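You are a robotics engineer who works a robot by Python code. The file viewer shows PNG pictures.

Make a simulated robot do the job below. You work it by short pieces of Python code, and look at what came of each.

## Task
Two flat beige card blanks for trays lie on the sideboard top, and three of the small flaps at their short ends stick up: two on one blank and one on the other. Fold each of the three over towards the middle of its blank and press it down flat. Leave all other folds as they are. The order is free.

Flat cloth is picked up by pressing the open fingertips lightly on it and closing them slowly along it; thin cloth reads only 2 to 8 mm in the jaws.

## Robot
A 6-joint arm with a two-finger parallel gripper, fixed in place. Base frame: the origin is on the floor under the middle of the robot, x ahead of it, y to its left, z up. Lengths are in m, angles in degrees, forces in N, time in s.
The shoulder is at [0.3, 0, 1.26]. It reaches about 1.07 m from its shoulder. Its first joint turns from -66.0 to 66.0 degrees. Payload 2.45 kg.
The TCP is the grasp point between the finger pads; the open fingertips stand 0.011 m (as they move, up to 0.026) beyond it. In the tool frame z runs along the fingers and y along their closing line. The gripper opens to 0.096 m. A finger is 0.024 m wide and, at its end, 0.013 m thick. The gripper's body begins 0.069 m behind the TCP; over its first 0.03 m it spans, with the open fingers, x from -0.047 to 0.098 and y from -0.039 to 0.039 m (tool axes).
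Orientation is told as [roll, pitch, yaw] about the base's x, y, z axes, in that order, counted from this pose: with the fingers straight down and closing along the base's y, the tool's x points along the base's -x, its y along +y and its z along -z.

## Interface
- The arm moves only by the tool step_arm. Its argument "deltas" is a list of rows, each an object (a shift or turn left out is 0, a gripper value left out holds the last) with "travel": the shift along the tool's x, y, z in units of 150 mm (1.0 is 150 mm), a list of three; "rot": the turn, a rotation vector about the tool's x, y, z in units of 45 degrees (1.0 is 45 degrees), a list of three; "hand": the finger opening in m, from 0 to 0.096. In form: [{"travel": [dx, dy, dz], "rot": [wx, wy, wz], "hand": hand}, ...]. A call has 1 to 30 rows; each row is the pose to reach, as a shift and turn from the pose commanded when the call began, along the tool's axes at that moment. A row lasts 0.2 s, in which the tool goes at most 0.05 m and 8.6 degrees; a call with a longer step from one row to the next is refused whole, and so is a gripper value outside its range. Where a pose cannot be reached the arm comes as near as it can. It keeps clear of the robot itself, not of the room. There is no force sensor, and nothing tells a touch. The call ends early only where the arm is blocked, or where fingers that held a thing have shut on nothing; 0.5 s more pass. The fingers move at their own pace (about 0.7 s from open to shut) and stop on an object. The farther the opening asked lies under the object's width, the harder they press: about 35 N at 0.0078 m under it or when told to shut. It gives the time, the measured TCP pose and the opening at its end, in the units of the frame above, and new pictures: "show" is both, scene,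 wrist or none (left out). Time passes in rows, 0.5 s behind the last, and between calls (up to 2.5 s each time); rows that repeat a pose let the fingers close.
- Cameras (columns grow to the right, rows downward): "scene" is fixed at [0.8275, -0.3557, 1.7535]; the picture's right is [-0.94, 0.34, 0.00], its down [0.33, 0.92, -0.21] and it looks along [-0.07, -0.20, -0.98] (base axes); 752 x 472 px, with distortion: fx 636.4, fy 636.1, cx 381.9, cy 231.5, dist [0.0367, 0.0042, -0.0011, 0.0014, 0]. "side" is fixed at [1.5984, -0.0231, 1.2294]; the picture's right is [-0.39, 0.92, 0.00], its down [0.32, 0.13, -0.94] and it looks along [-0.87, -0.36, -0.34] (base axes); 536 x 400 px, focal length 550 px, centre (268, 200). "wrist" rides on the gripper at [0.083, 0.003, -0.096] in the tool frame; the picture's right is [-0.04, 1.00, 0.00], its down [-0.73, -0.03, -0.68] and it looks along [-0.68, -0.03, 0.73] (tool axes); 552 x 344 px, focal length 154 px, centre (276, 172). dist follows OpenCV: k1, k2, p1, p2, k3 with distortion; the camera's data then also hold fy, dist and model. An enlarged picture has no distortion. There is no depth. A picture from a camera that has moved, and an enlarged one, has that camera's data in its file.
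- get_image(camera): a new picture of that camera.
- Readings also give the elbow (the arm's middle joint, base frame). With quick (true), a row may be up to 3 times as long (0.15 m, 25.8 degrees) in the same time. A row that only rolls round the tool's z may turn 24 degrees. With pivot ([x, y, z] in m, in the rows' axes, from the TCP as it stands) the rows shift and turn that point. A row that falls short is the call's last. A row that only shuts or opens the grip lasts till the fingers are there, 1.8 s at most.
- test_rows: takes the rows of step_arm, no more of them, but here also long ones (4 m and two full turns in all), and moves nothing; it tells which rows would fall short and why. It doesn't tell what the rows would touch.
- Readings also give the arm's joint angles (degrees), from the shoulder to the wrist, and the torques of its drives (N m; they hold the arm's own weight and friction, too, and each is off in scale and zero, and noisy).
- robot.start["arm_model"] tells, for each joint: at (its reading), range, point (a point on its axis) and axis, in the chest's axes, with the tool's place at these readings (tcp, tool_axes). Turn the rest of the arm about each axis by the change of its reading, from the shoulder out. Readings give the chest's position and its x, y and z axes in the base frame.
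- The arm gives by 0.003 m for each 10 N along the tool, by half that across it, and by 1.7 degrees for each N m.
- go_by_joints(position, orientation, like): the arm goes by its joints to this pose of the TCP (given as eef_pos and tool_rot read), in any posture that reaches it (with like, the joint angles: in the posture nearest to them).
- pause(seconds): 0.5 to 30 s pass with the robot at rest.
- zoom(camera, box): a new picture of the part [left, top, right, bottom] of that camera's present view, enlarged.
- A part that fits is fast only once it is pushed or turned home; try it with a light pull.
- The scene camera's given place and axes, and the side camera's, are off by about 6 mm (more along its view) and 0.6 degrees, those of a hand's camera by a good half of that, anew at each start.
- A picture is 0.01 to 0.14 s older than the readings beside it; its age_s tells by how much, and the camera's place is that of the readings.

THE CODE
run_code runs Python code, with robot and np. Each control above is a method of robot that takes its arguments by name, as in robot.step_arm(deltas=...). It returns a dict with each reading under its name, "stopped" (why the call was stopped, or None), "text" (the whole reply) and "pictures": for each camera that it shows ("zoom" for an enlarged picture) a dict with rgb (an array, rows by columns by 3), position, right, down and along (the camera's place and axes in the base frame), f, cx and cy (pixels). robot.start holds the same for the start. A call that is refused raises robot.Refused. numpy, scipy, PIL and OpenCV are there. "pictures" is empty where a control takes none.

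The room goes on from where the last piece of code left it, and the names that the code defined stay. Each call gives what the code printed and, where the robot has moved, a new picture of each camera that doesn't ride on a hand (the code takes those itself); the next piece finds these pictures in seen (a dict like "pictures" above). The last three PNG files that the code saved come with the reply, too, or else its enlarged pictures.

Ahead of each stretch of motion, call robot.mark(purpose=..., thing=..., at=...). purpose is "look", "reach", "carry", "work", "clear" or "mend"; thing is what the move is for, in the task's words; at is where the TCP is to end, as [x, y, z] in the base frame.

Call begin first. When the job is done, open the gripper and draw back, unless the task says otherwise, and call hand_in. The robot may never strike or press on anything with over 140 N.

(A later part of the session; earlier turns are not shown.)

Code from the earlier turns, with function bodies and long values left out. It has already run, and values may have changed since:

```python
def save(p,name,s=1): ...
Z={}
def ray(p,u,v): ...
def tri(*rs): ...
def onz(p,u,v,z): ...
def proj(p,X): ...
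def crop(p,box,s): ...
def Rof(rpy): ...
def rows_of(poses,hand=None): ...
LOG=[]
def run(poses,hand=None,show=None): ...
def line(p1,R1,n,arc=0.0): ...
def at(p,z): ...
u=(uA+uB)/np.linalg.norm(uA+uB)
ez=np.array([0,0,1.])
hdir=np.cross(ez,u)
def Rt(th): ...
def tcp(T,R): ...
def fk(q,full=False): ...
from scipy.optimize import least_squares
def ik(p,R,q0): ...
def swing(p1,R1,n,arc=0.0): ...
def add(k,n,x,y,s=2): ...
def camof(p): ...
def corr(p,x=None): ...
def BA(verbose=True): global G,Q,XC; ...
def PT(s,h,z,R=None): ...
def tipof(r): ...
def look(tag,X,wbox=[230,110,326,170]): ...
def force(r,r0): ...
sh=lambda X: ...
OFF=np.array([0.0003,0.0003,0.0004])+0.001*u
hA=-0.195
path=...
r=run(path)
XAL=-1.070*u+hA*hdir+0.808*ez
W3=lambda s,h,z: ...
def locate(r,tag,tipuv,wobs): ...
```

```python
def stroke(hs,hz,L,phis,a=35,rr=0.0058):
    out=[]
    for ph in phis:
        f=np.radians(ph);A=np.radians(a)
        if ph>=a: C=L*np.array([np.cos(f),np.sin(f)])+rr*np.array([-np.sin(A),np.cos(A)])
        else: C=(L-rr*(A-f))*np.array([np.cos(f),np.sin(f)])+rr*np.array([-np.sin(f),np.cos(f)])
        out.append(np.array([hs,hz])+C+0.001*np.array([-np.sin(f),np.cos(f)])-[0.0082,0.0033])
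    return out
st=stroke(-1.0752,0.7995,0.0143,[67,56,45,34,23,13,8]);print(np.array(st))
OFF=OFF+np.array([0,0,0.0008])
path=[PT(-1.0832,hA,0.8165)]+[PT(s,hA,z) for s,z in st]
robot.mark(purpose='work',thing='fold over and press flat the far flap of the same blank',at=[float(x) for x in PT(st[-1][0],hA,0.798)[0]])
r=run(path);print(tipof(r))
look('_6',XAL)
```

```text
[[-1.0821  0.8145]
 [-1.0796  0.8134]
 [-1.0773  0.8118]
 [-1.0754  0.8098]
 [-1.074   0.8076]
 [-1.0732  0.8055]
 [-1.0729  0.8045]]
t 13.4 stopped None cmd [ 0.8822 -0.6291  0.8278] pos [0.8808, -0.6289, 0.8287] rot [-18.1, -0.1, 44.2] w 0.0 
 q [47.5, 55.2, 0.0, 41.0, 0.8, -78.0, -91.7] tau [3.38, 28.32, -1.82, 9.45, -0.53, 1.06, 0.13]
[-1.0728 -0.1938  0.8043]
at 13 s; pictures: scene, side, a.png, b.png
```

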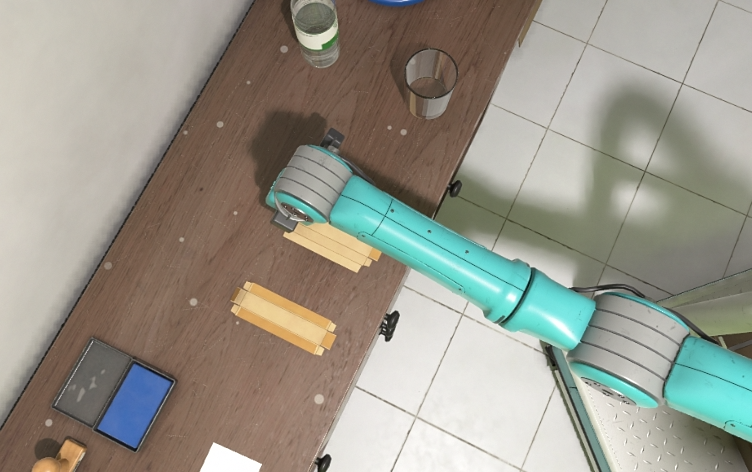

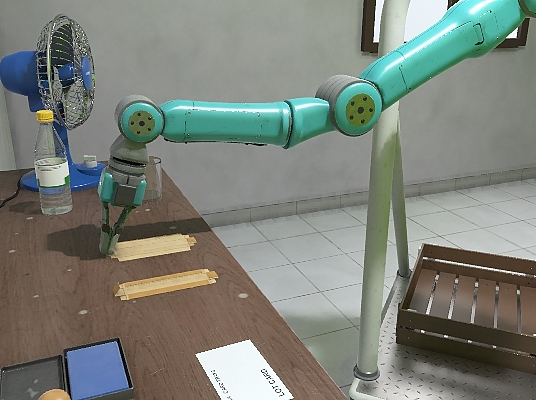

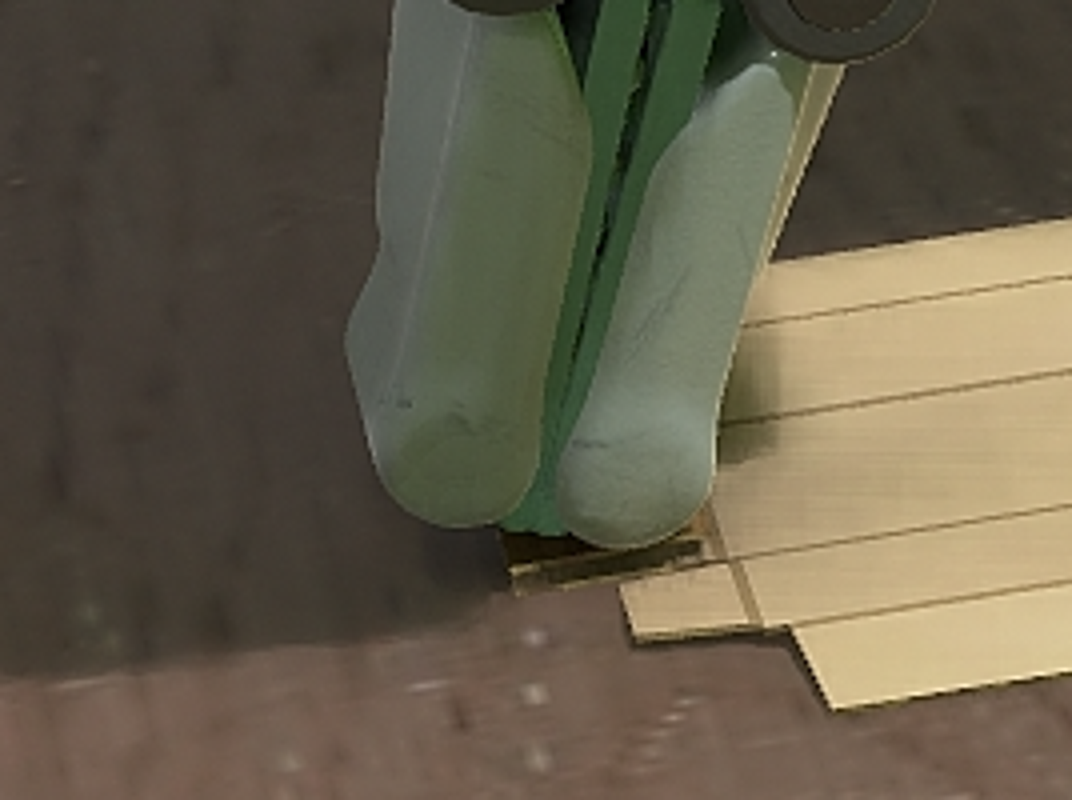

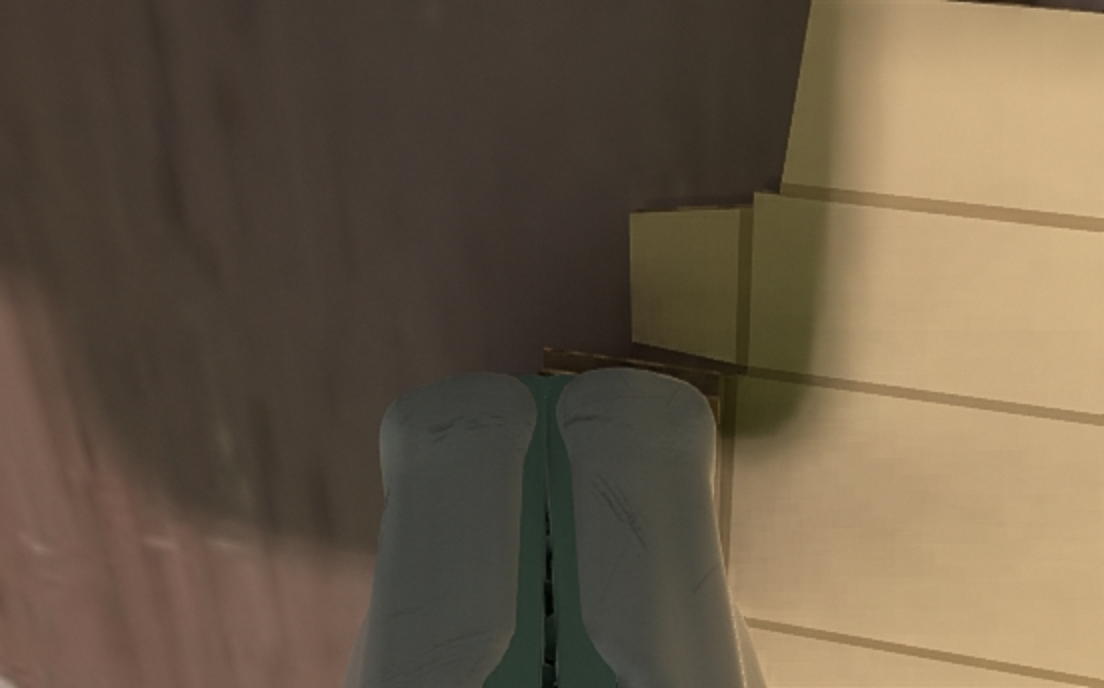

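```python
rfree=r;s_=st[-1][0]
r=run([PT(s_,hA,z) for z in (0.8025,0.8005,0.799,0.7985)]);print(tipof(r),force(r,rfree))
look('_7',XAL);crop(Z['d_7'],(134,100,402,300),4).save('c.png')
path=[PT(s_,hA,0.8035),PT(s_,hA,0.811),PT(s_,hA-0.002,0.821),PT(s_-0.001,hA-0.007,0.828)]
robot.mark(purpose='clear',thing='far flap of the blank with two raised flaps',at=[float(x) for x in path[-1][0]])
r=run(path);print(tipof(r))
look('_8',XAL,[230,95,326,155])
```

```text
t 14.4 stopped None cmd [ 0.8822 -0.6291  0.8217] pos [0.881, -0.6291, 0.8259] rot [-18.1, -0.2, 44.2] w 0.0 
 q [47.5, 55.3, 0.0, 40.5, 0.8, -77.7, -91.7] tau [6.15, 23.74, -3.21, 5.46, -0.31, 0.92, 0.11]
[-1.0731 -0.1938  0.8015] (array([0.7548, 3.4649, 7.0953]), array([ 2.77, -4.58, -1.39, -3.99,  0.22, -0.14, -0.02]))
t 15.7 stopped None cmd [ 0.8879 -0.625   0.8512] pos [0.8866, -0.6252, 0.8508] rot [-18.0, -0.2, 44.3] w 0.0 
 q [47.0, 55.3, 0.0, 44.0, 0.6, -81.2, -91.2] tau [3.27, 30.14, -2.08, 9.19, -0.05, 1.58, 0.27]
[-1.0741 -0.2006  0.8264]
at 16 s; pictures: scene, side, c.png, a.png, b.png
```

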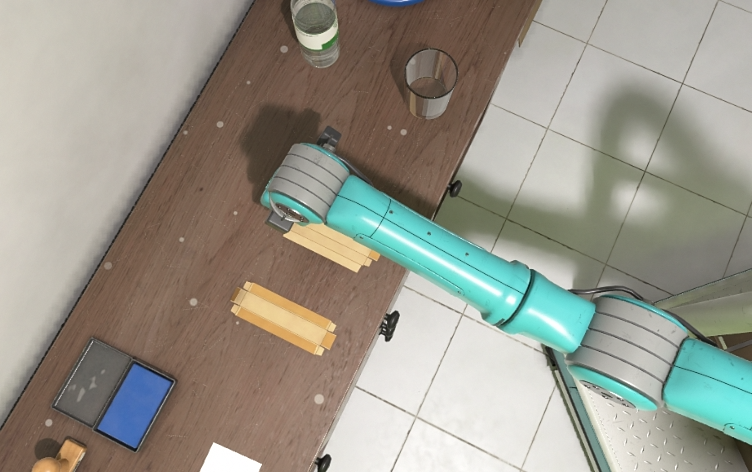

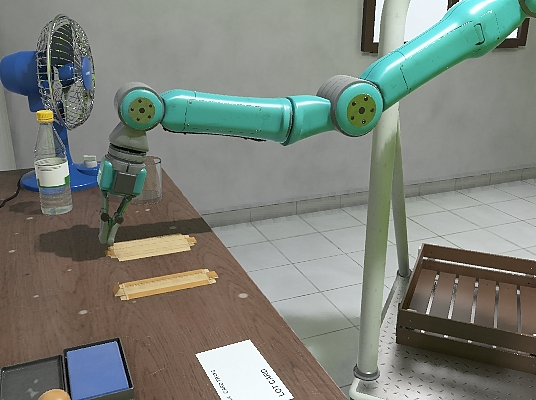

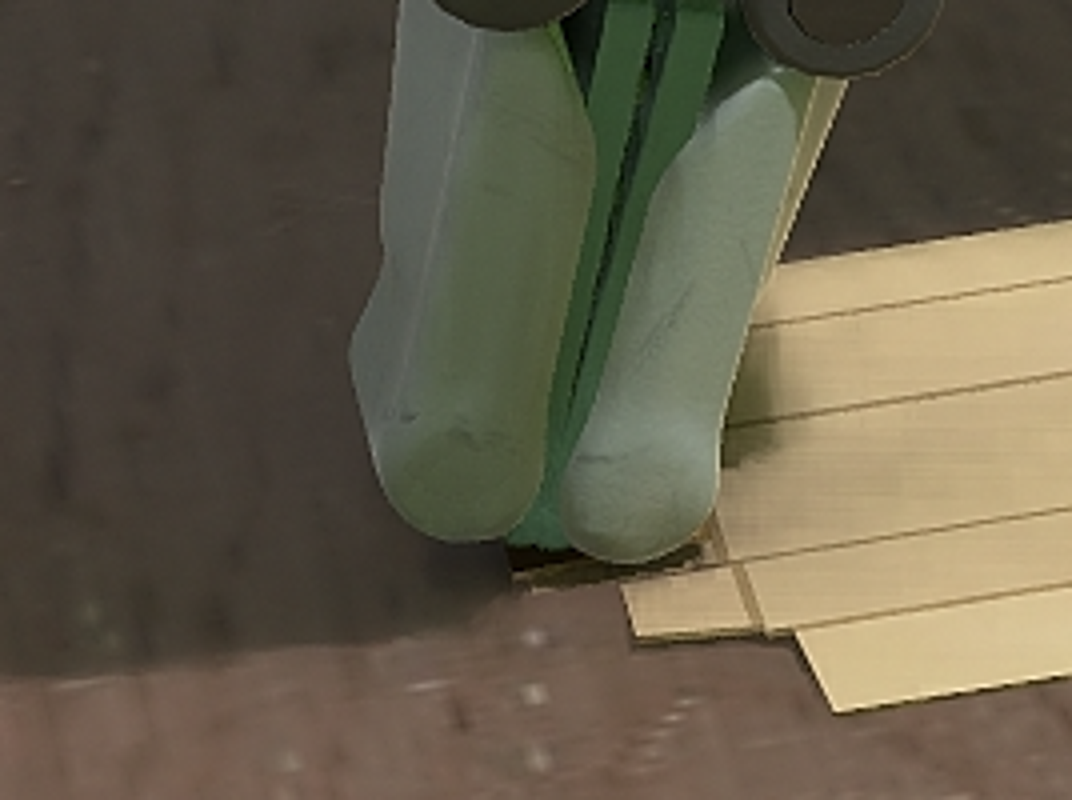

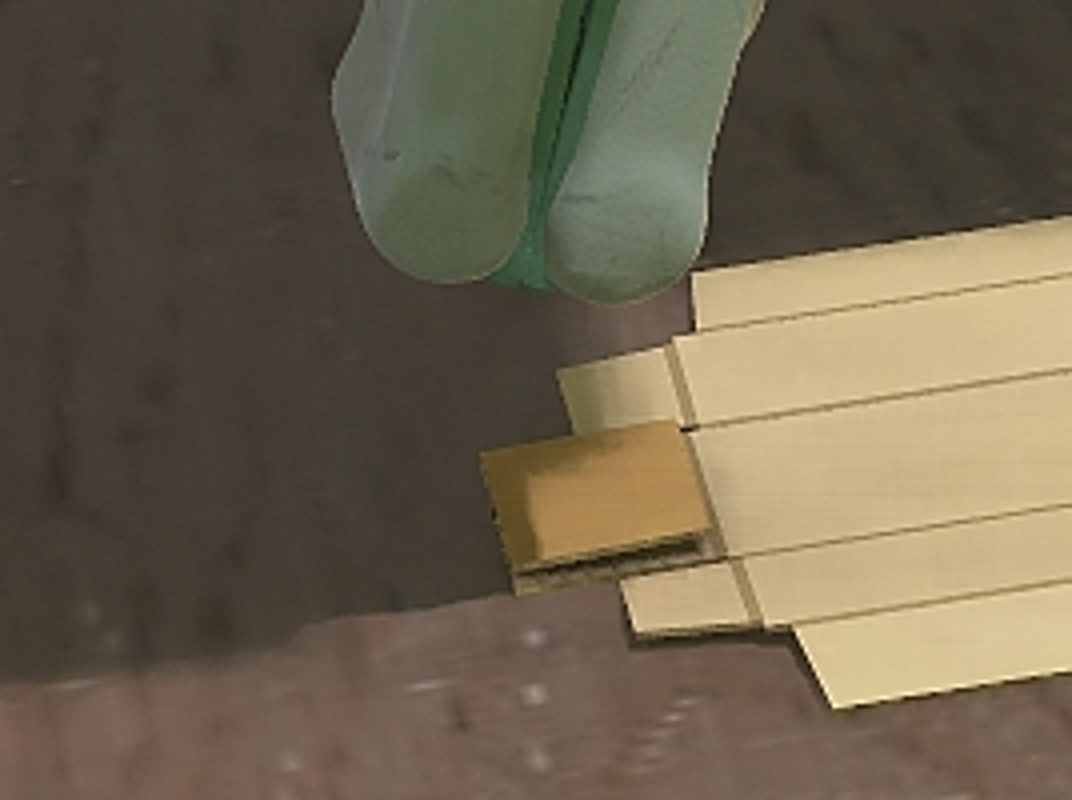

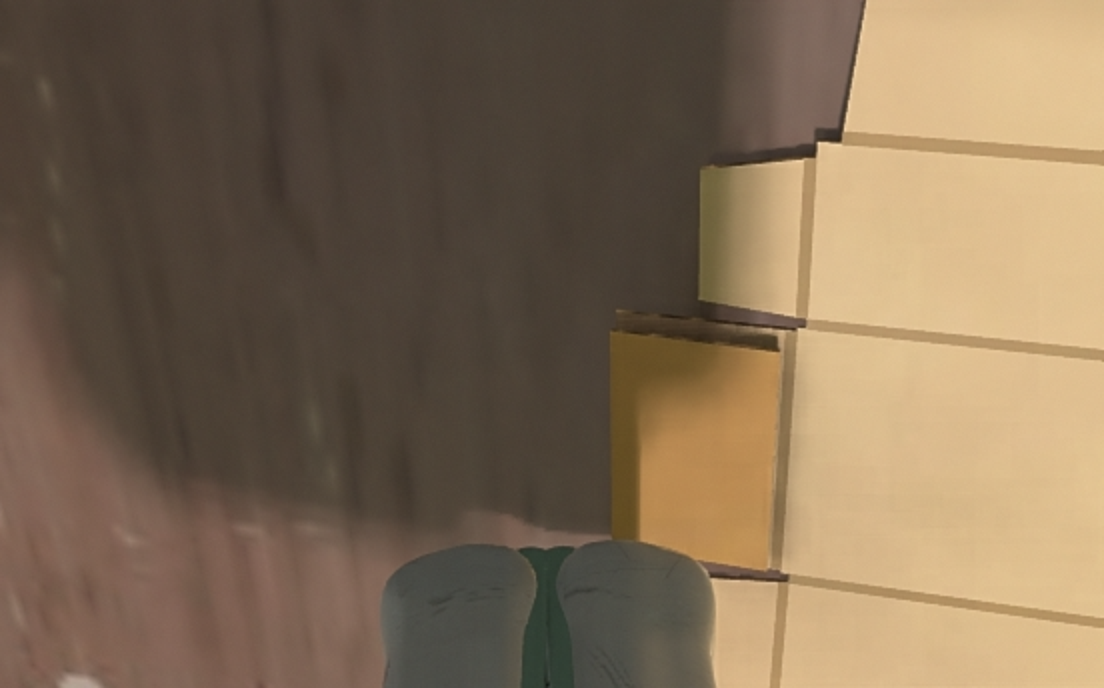

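```python
hB=-0.3462
path=[PT(s,h,z) for s,h,z in [(-1.0745,-0.212,0.832),(-1.076,-0.235,0.835),(-1.078,-0.266,0.836),(-1.080,-0.297,0.835),(-1.082,-0.323,0.832),(-1.083,-0.339,0.828),(-1.083,-0.345,0.823),(-1.0822,hB,0.8192)]]
robot.mark(purpose='reach',thing='raised flap of the blank with one raised flap',at=[float(x) for x in path[-1][0]])
r=run(path);print(tipof(r))
XBL=-1.069*u+hB*hdir+0.808*ez
look('_9',XBL)
```

```text
t 18.0 stopped None cmd [ 0.9972 -0.5305  0.8424] pos [0.9954, -0.5291, 0.8431] rot [-18.0, -0.2, 44.3] w 0.0 
 q [36.7, 60.4, 0.0, 32.8, -2.7, -75.2, -80.5] tau [3.38, 31.6, -1.77, 10.13, -0.11, 1.47, 0.24]
[-1.081  -0.3456  0.8187]
at 18 s; pictures: scene, side, a.png, b.png
```

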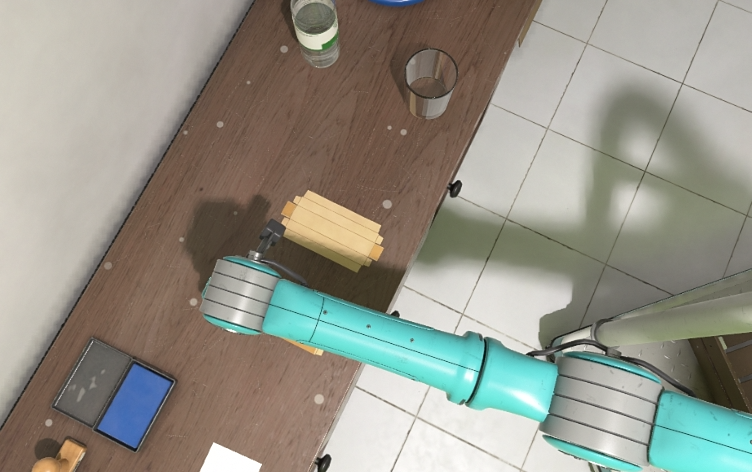

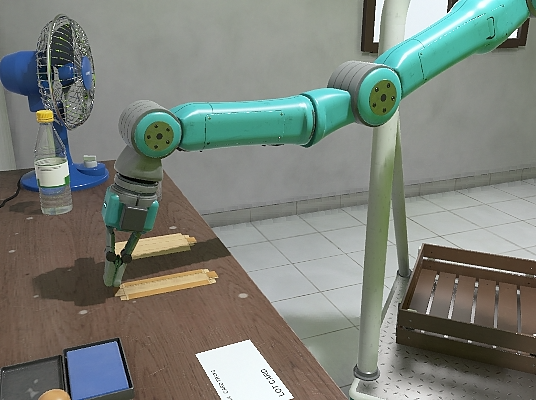

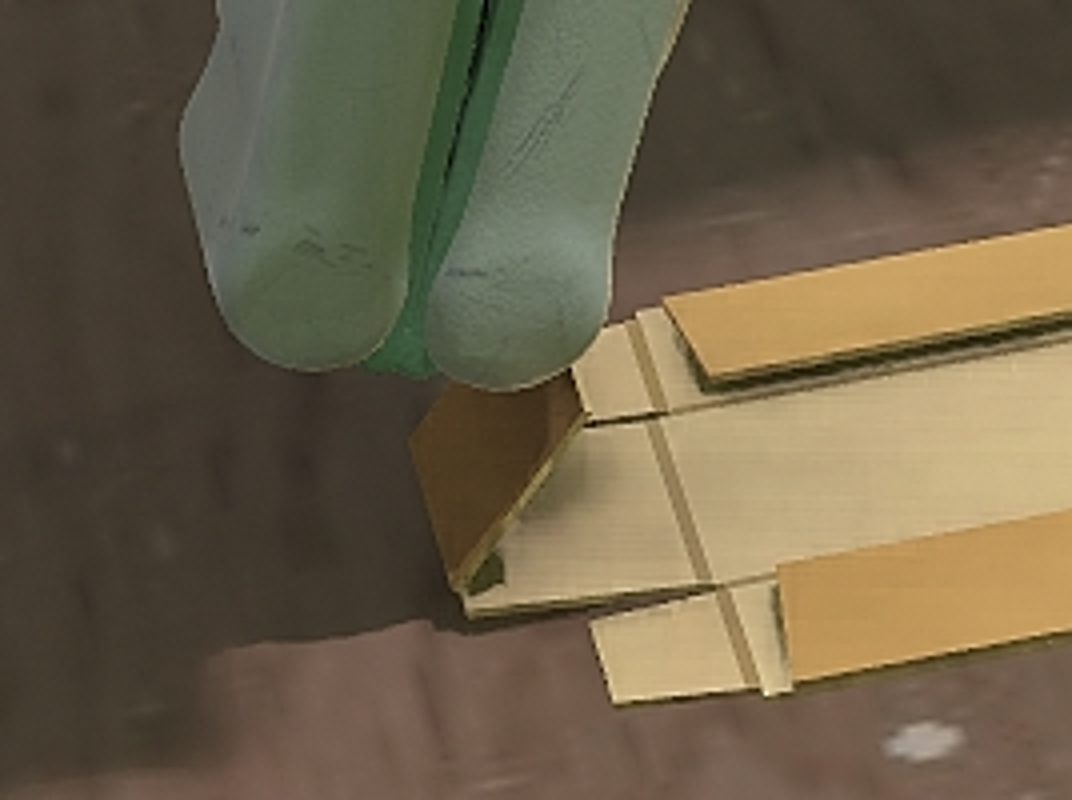

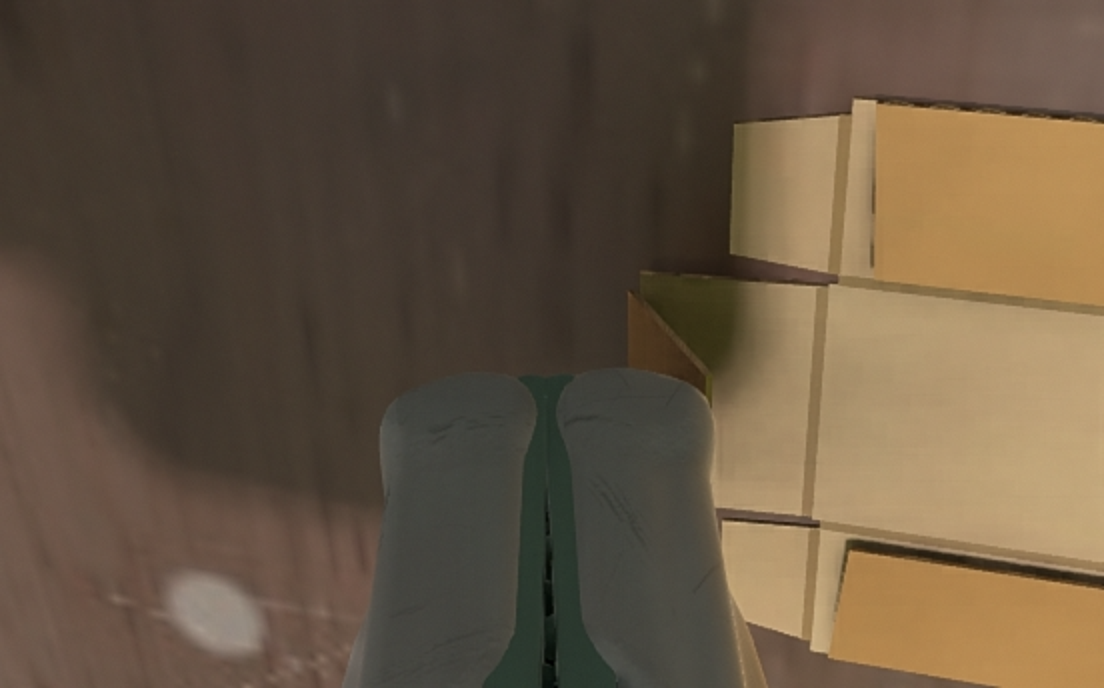

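```python
rfree=r
st=stroke(-1.0771,0.7995,0.0145,[58,47,35,23,12]);print(np.array(st));s_=st[-1][0]+0.0003
path=[PT(-1.0821,hB,0.8163)]+[PT(s,hB,z) for s,z in st]+[PT(s_,hB,z) for z in (0.803,0.8007,0.799,0.7985,0.7985)]
robot.mark(purpose='work',thing='fold over and press flat the raised flap of the second blank',at=[float(x) for x in path[-1][0]])
r=run(path);print(tipof(r),force(r,rfree))
look('_10',XBL)
```

```text
[[-1.0818  0.8138]
 [-1.0795  0.8122]
 [-1.0773  0.8101]
 [-1.0757  0.8077]
 [-1.0748  0.8054]]
t 20.3 stopped None cmd [ 0.9918 -0.5249  0.8217] pos [0.991, -0.5245, 0.8264] rot [-18.2, -0.2, 44.3] w 0.0 
 q [36.6, 58.5, 0.0, 34.0, -2.8, -74.4, -80.4] tau [2.81, 26.49, -3.67, 6.46, -0.06, 0.88, 0.09]
[-1.0747 -0.3456  0.802 ] (array([ 0.2749, -0.9671,  5.8554]), array([-0.57, -5.11, -1.9 , -3.67,  0.05, -0.59, -0.15]))
at 20 s; pictures: scene, side, a.png, b.png
```

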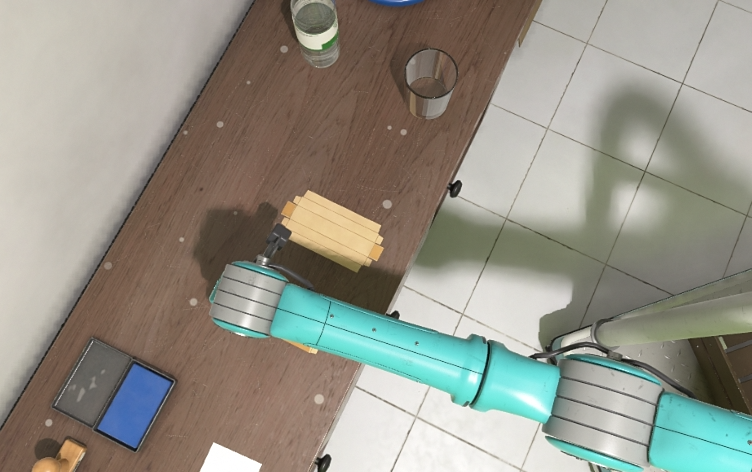

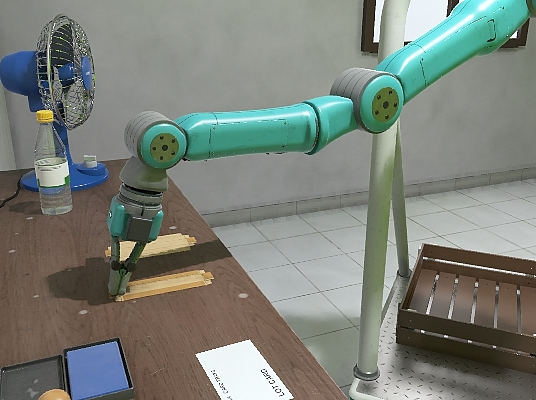

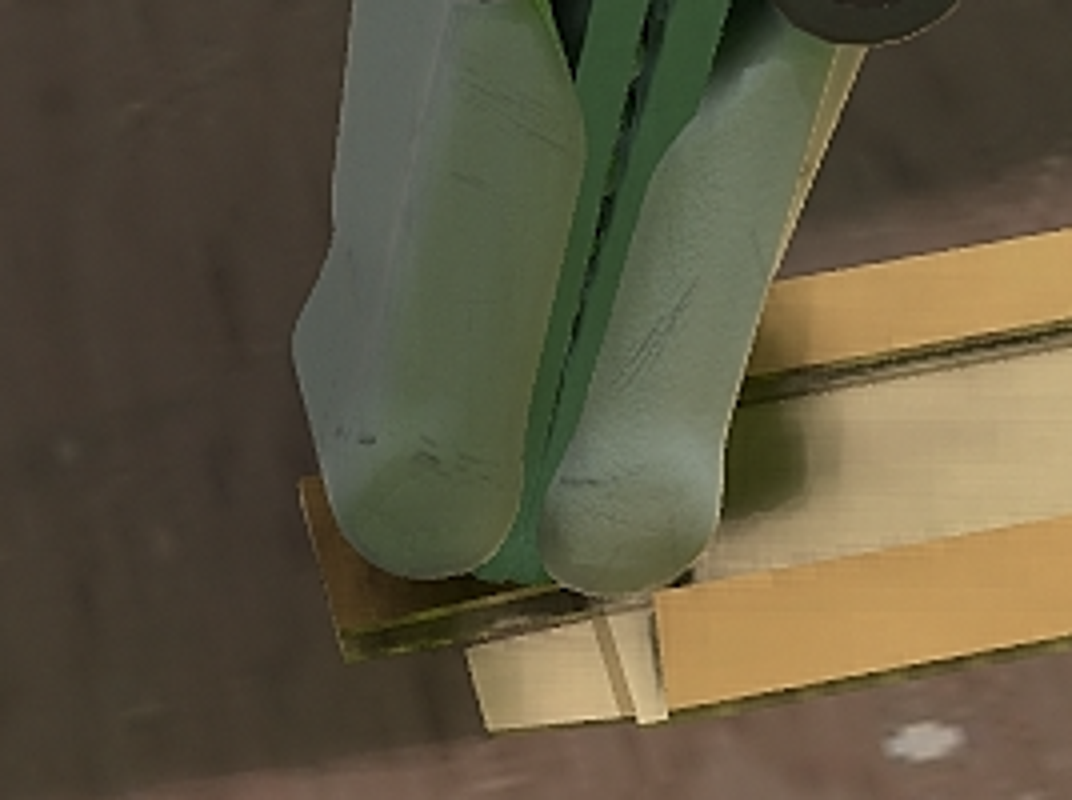

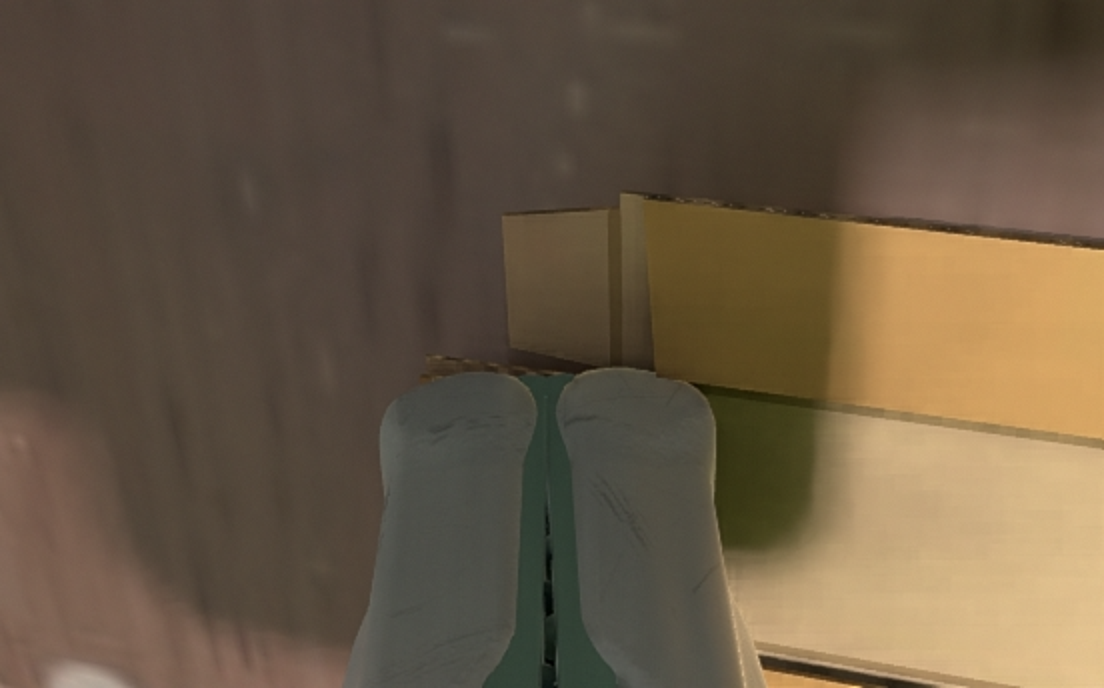

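```python
s2=s_-0.010
path=[PT(s_,hB,0.8035),PT(s_,hB,0.809),PT(s_-0.003,hB,0.8135),PT(s_-0.008,hB,0.8135),PT(s2,hB,0.812)]
print(robot.test_rows(deltas=rows_of(path+[PT(s2,hB,0.798)]))['text'])
robot.mark(purpose='mend',thing='press the folded flap of the second blank on its middle, after the blank slid',at=[float(x) for x in PT(s2,hB,0.7985)[0]])
r=run(path);print(tipof(r))
XBL=-1.077*u+hB*hdir+0.806*ez
look('_11',XBL)
```

```text
every row is in reach
t 21.8 stopped None cmd [ 0.9988 -0.5321  0.8352] pos [0.9989, -0.5319, 0.8364] rot [-18.0, -0.3, 44.2] w 0.0 
 q [36.7, 62.1, 0.0, 28.3, -2.7, -72.5, -80.5] tau [2.95, 32.38, -2.53, 8.92, -0.24, 1.36, 0.01]
[-1.0854 -0.3461  0.812 ]
at 22 s; pictures: scene, side, a.png, b.png
```

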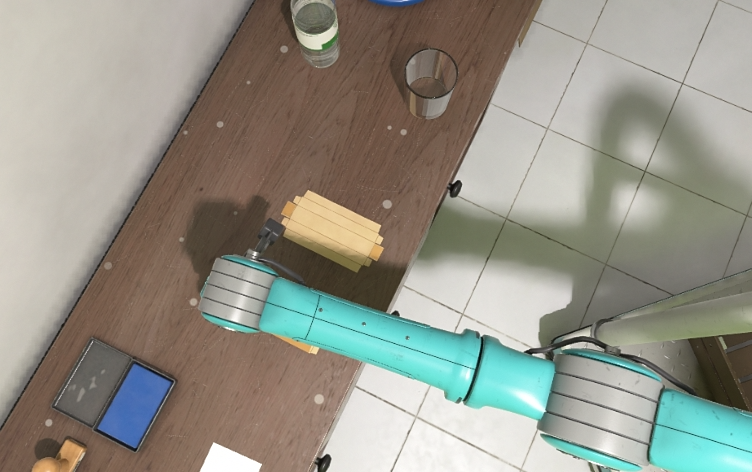

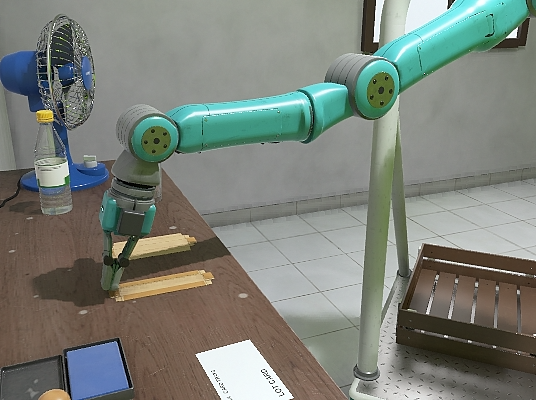

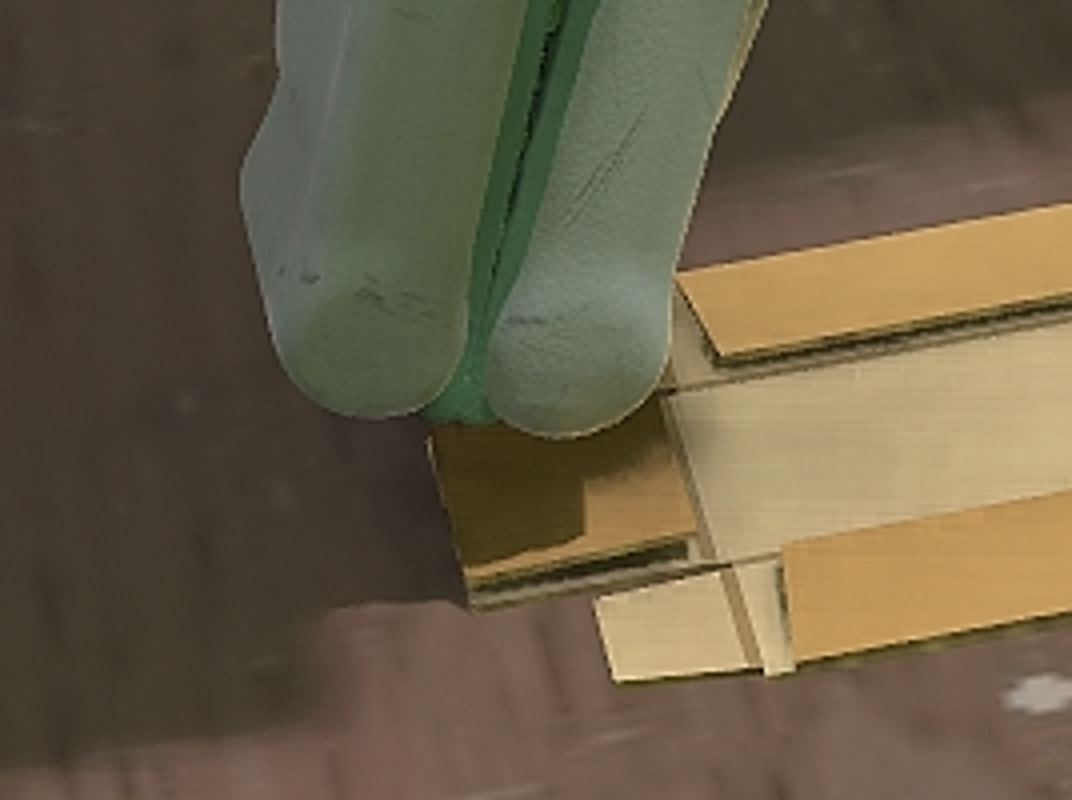

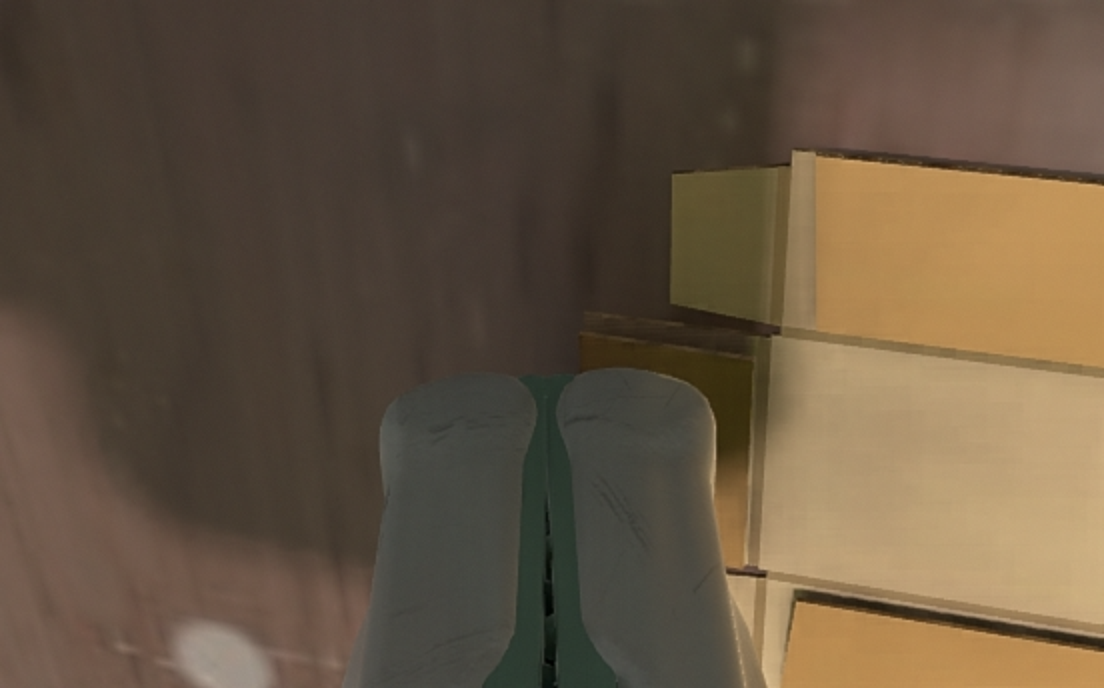

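```python
rfree=r
robot.mark(purpose='work',thing='press flat the folded flap of the second blank',at=[float(x) for x in PT(s2,hB,0.7985)[0]])
r=run([PT(s2+0.0005,hB,z) for z in (0.808,0.804,0.801,0.799,0.7985)]);print(tipof(r),force(r,rfree))
look('_12',XBL)
```

```text
t 22.9 stopped None cmd [ 0.9984 -0.5318  0.8217] pos [0.9993, -0.5321, 0.8276] rot [-18.2, -0.3, 44.2] w 0.0 
 q [36.7, 62.8, 0.0, 25.5, -2.7, -70.3, -80.4] tau [3.17, 27.03, -3.05, 6.48, -0.19, 1.67, 0.13]
[-1.0859 -0.3463  0.8032] (array([-3.1272,  2.6941,  8.0665]), array([ 0.22, -5.35, -0.52, -2.44,  0.05,  0.31,  0.12]))
at 23 s; pictures: scene, side, a.png, b.png
```

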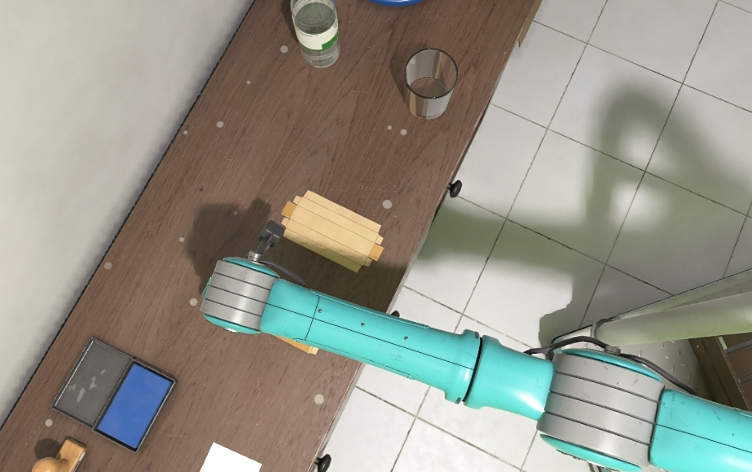

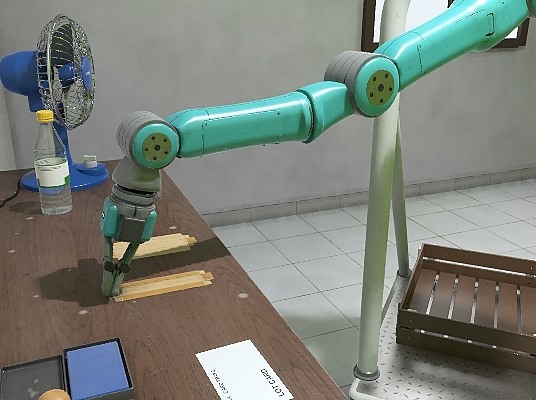

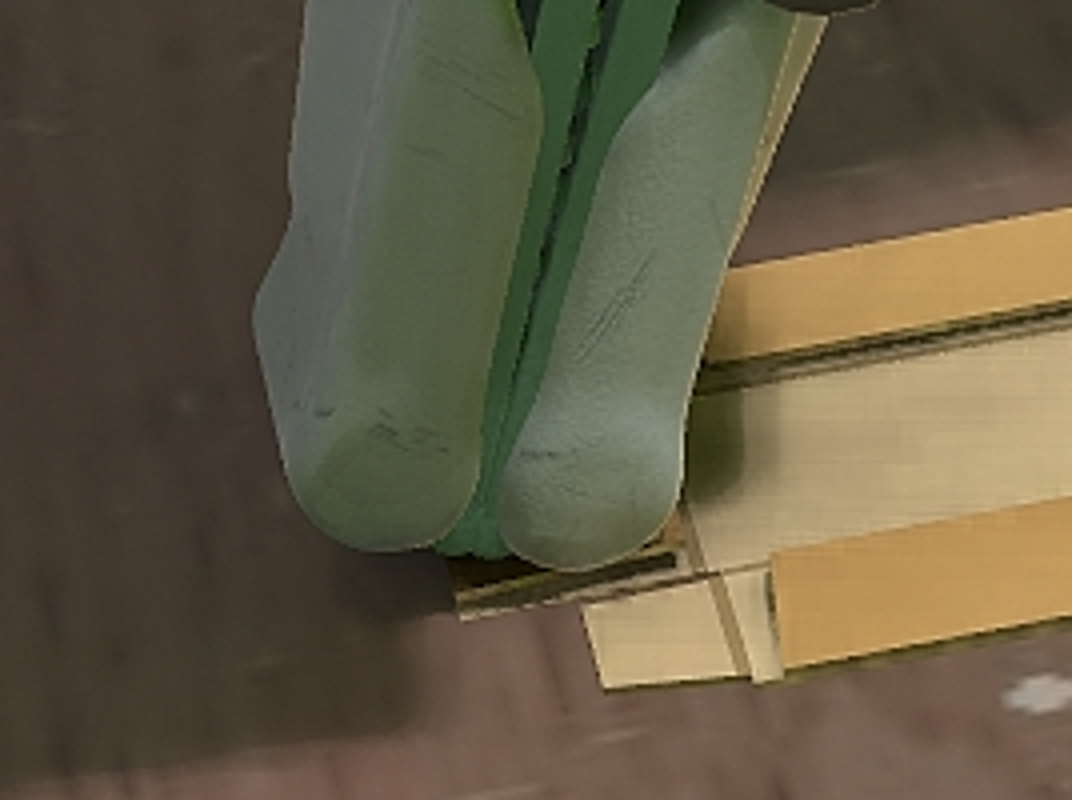

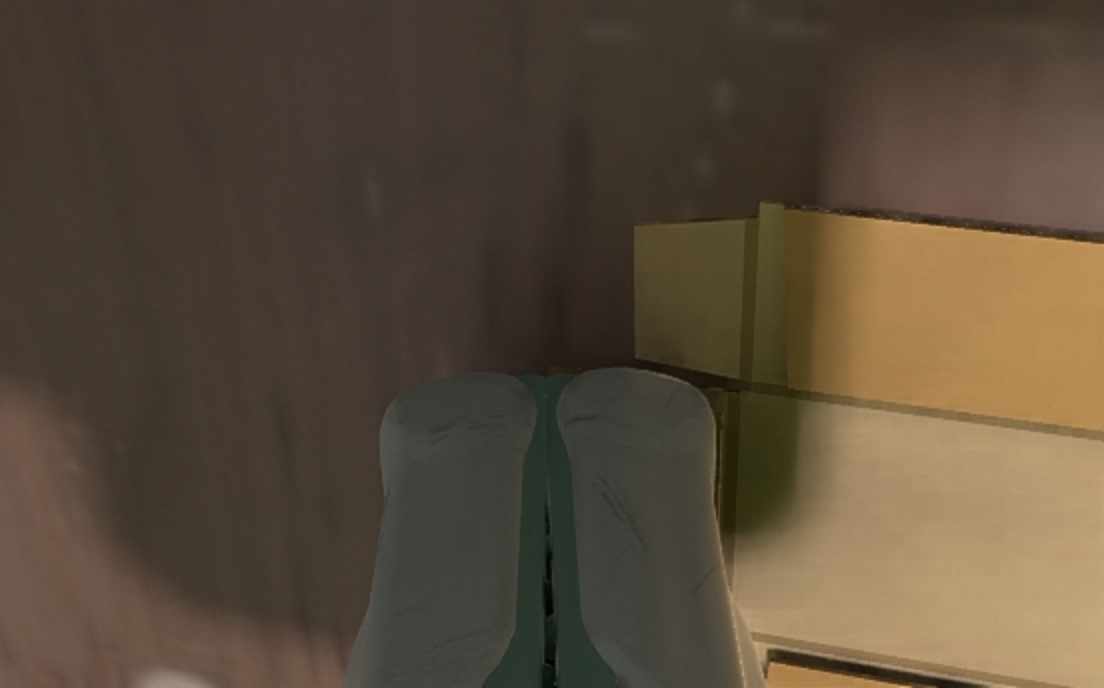

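```python
way=[(s2,hB,0.804),(s2,hB,0.814),(s2+0.004,hB-0.002,0.835),(s2+0.016,hB-0.012,0.863),(s2+0.036,hB-0.034,0.89),(s2+0.06,hB-0.064,0.909),(s2+0.084,hB-0.096,0.92),(s2+0.102,hB-0.121,0.924),(s2+0.11,hB-0.132,0.925)]
path=[PT(*w) for w in way];hand=[0,0,0]+[0.096]*6
t=robot.test_rows(deltas=rows_of(path,hand))['text'];print(t)
if 'every row' in t:
    robot.mark(purpose='clear',thing='card blanks',at=[float(x) for x in path[-1][0]])
    r=run(path,hand)
    Z['eL']=robot.zoom(camera='side',box=[88,238,178,305])['pictures']['zoom']
    Z['eR']=robot.zoom(camera='side',box=[150,225,240,292])['pictures']['zoom']
    Z['eS']=robot.zoom(camera='scene',box=[190,180,420,365])['pictures']['zoom']
    save(Z['eL'],'a.png',2);save(Z['eR'],'b.png',2);save(Z['eS'],'c.png',2)
```

```text
every row is in reach
t 25.2 stopped None cmd [ 1.0168 -0.3612  0.9482] pos [1.0157, -0.3626, 0.9486] rot [-18.3, -0.2, 44.1] w 0.0956 
 q [25.2, 50.2, 0.0, 68.5, -6.4, -101.3, -71.6] tau [4.18, 28.62, -1.74, 6.85, -0.35, 1.33, 0.12]
at 25 s; pictures: scene, side, a.png, b.png, c.png
```

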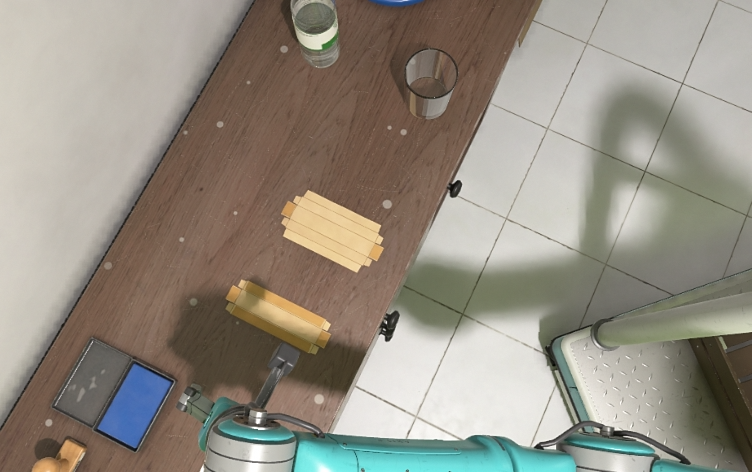

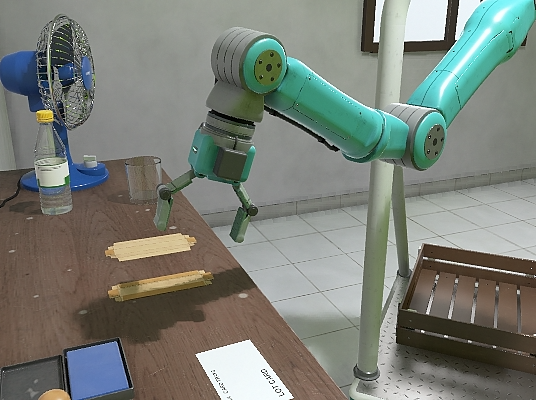

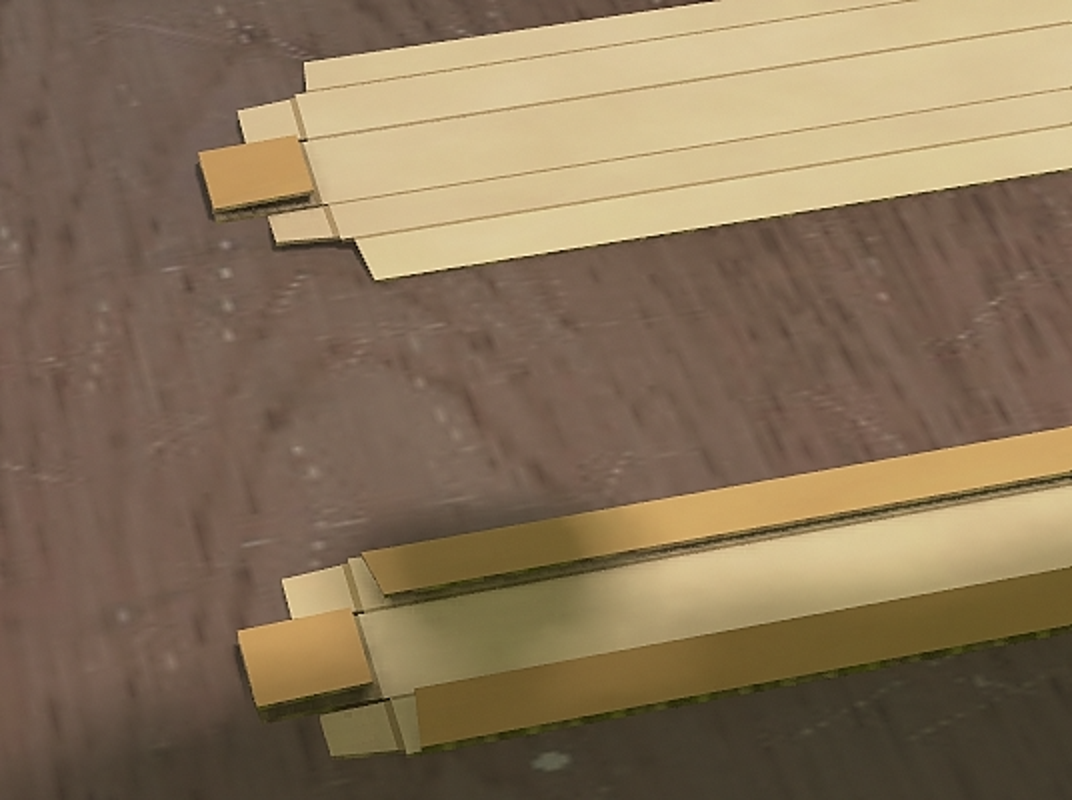

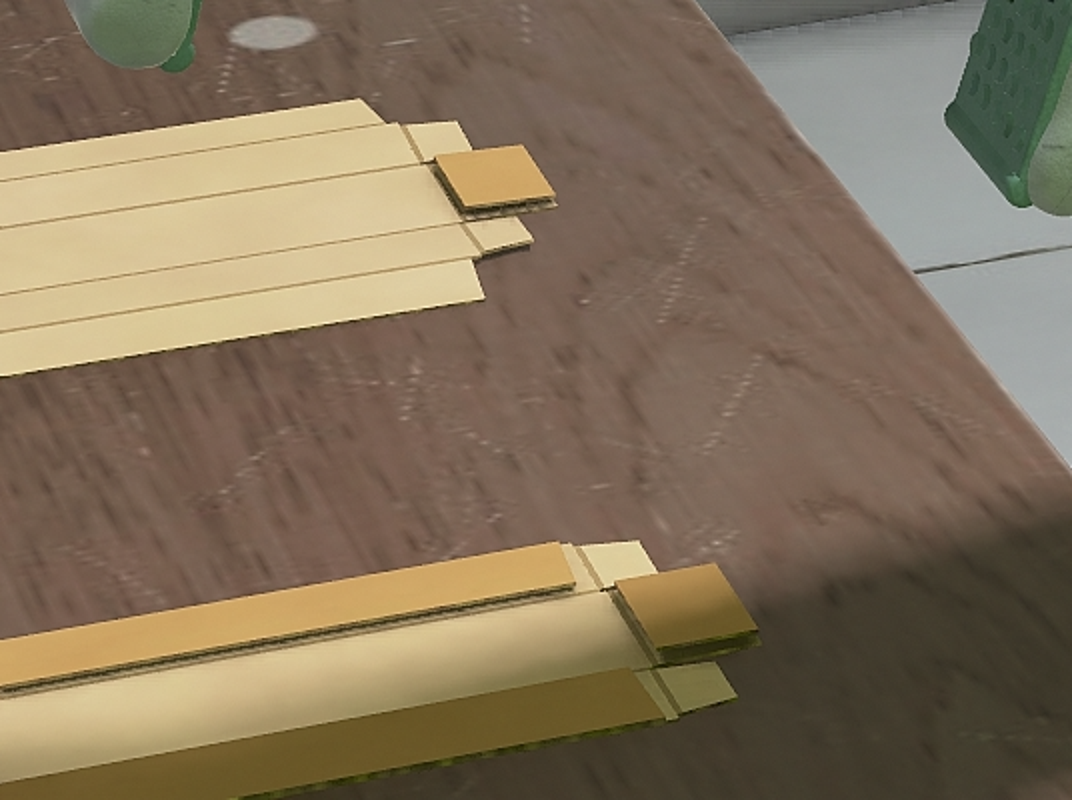

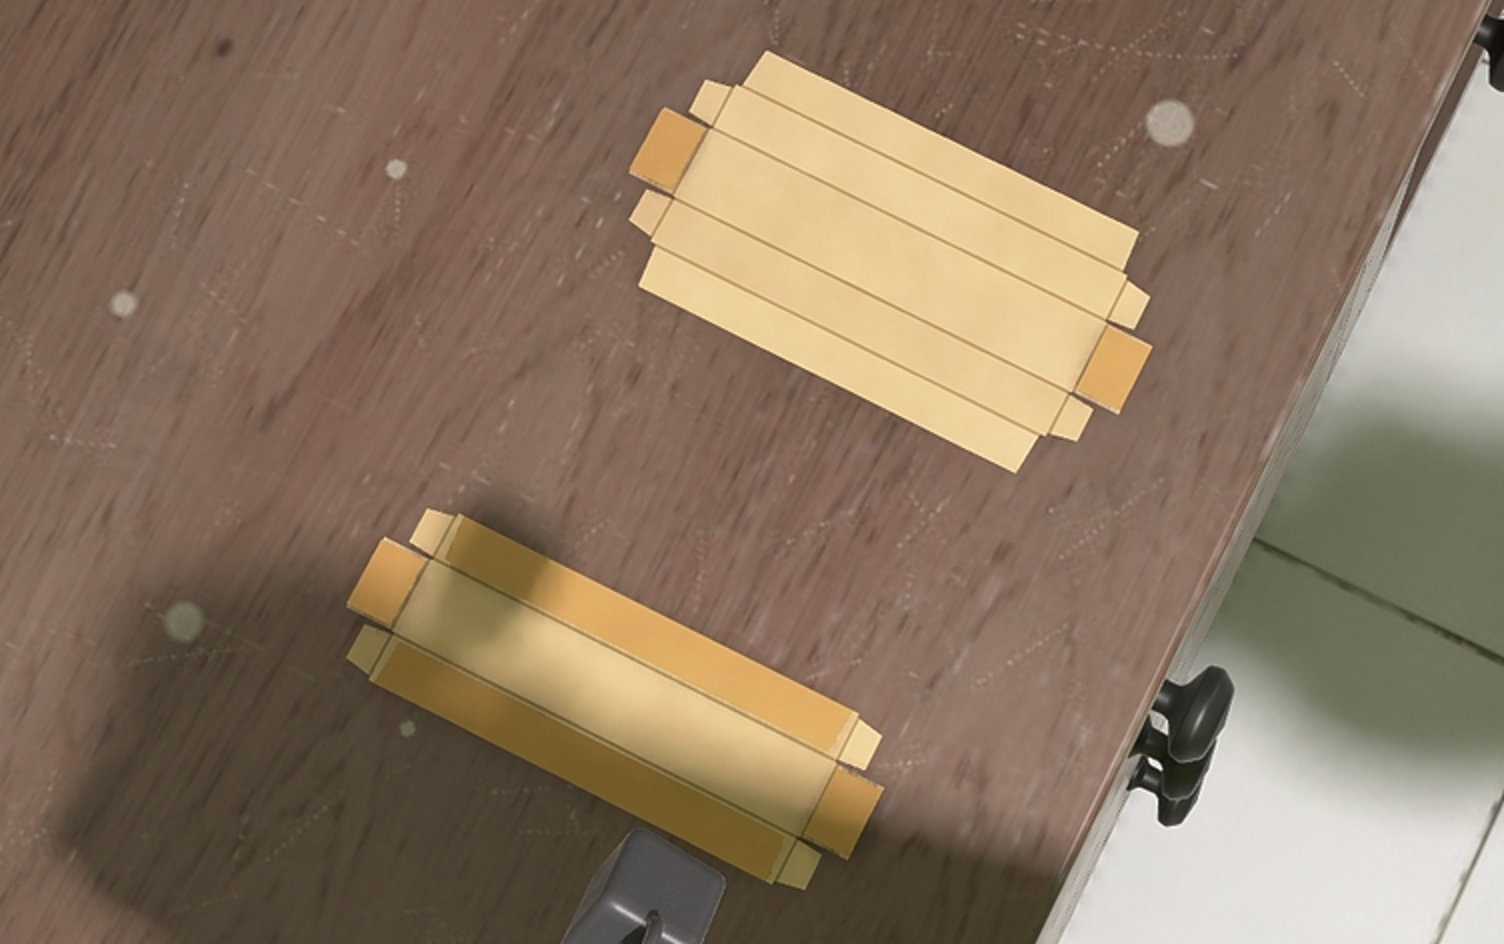

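Request:
hand_in()

```text
Handed in.
```

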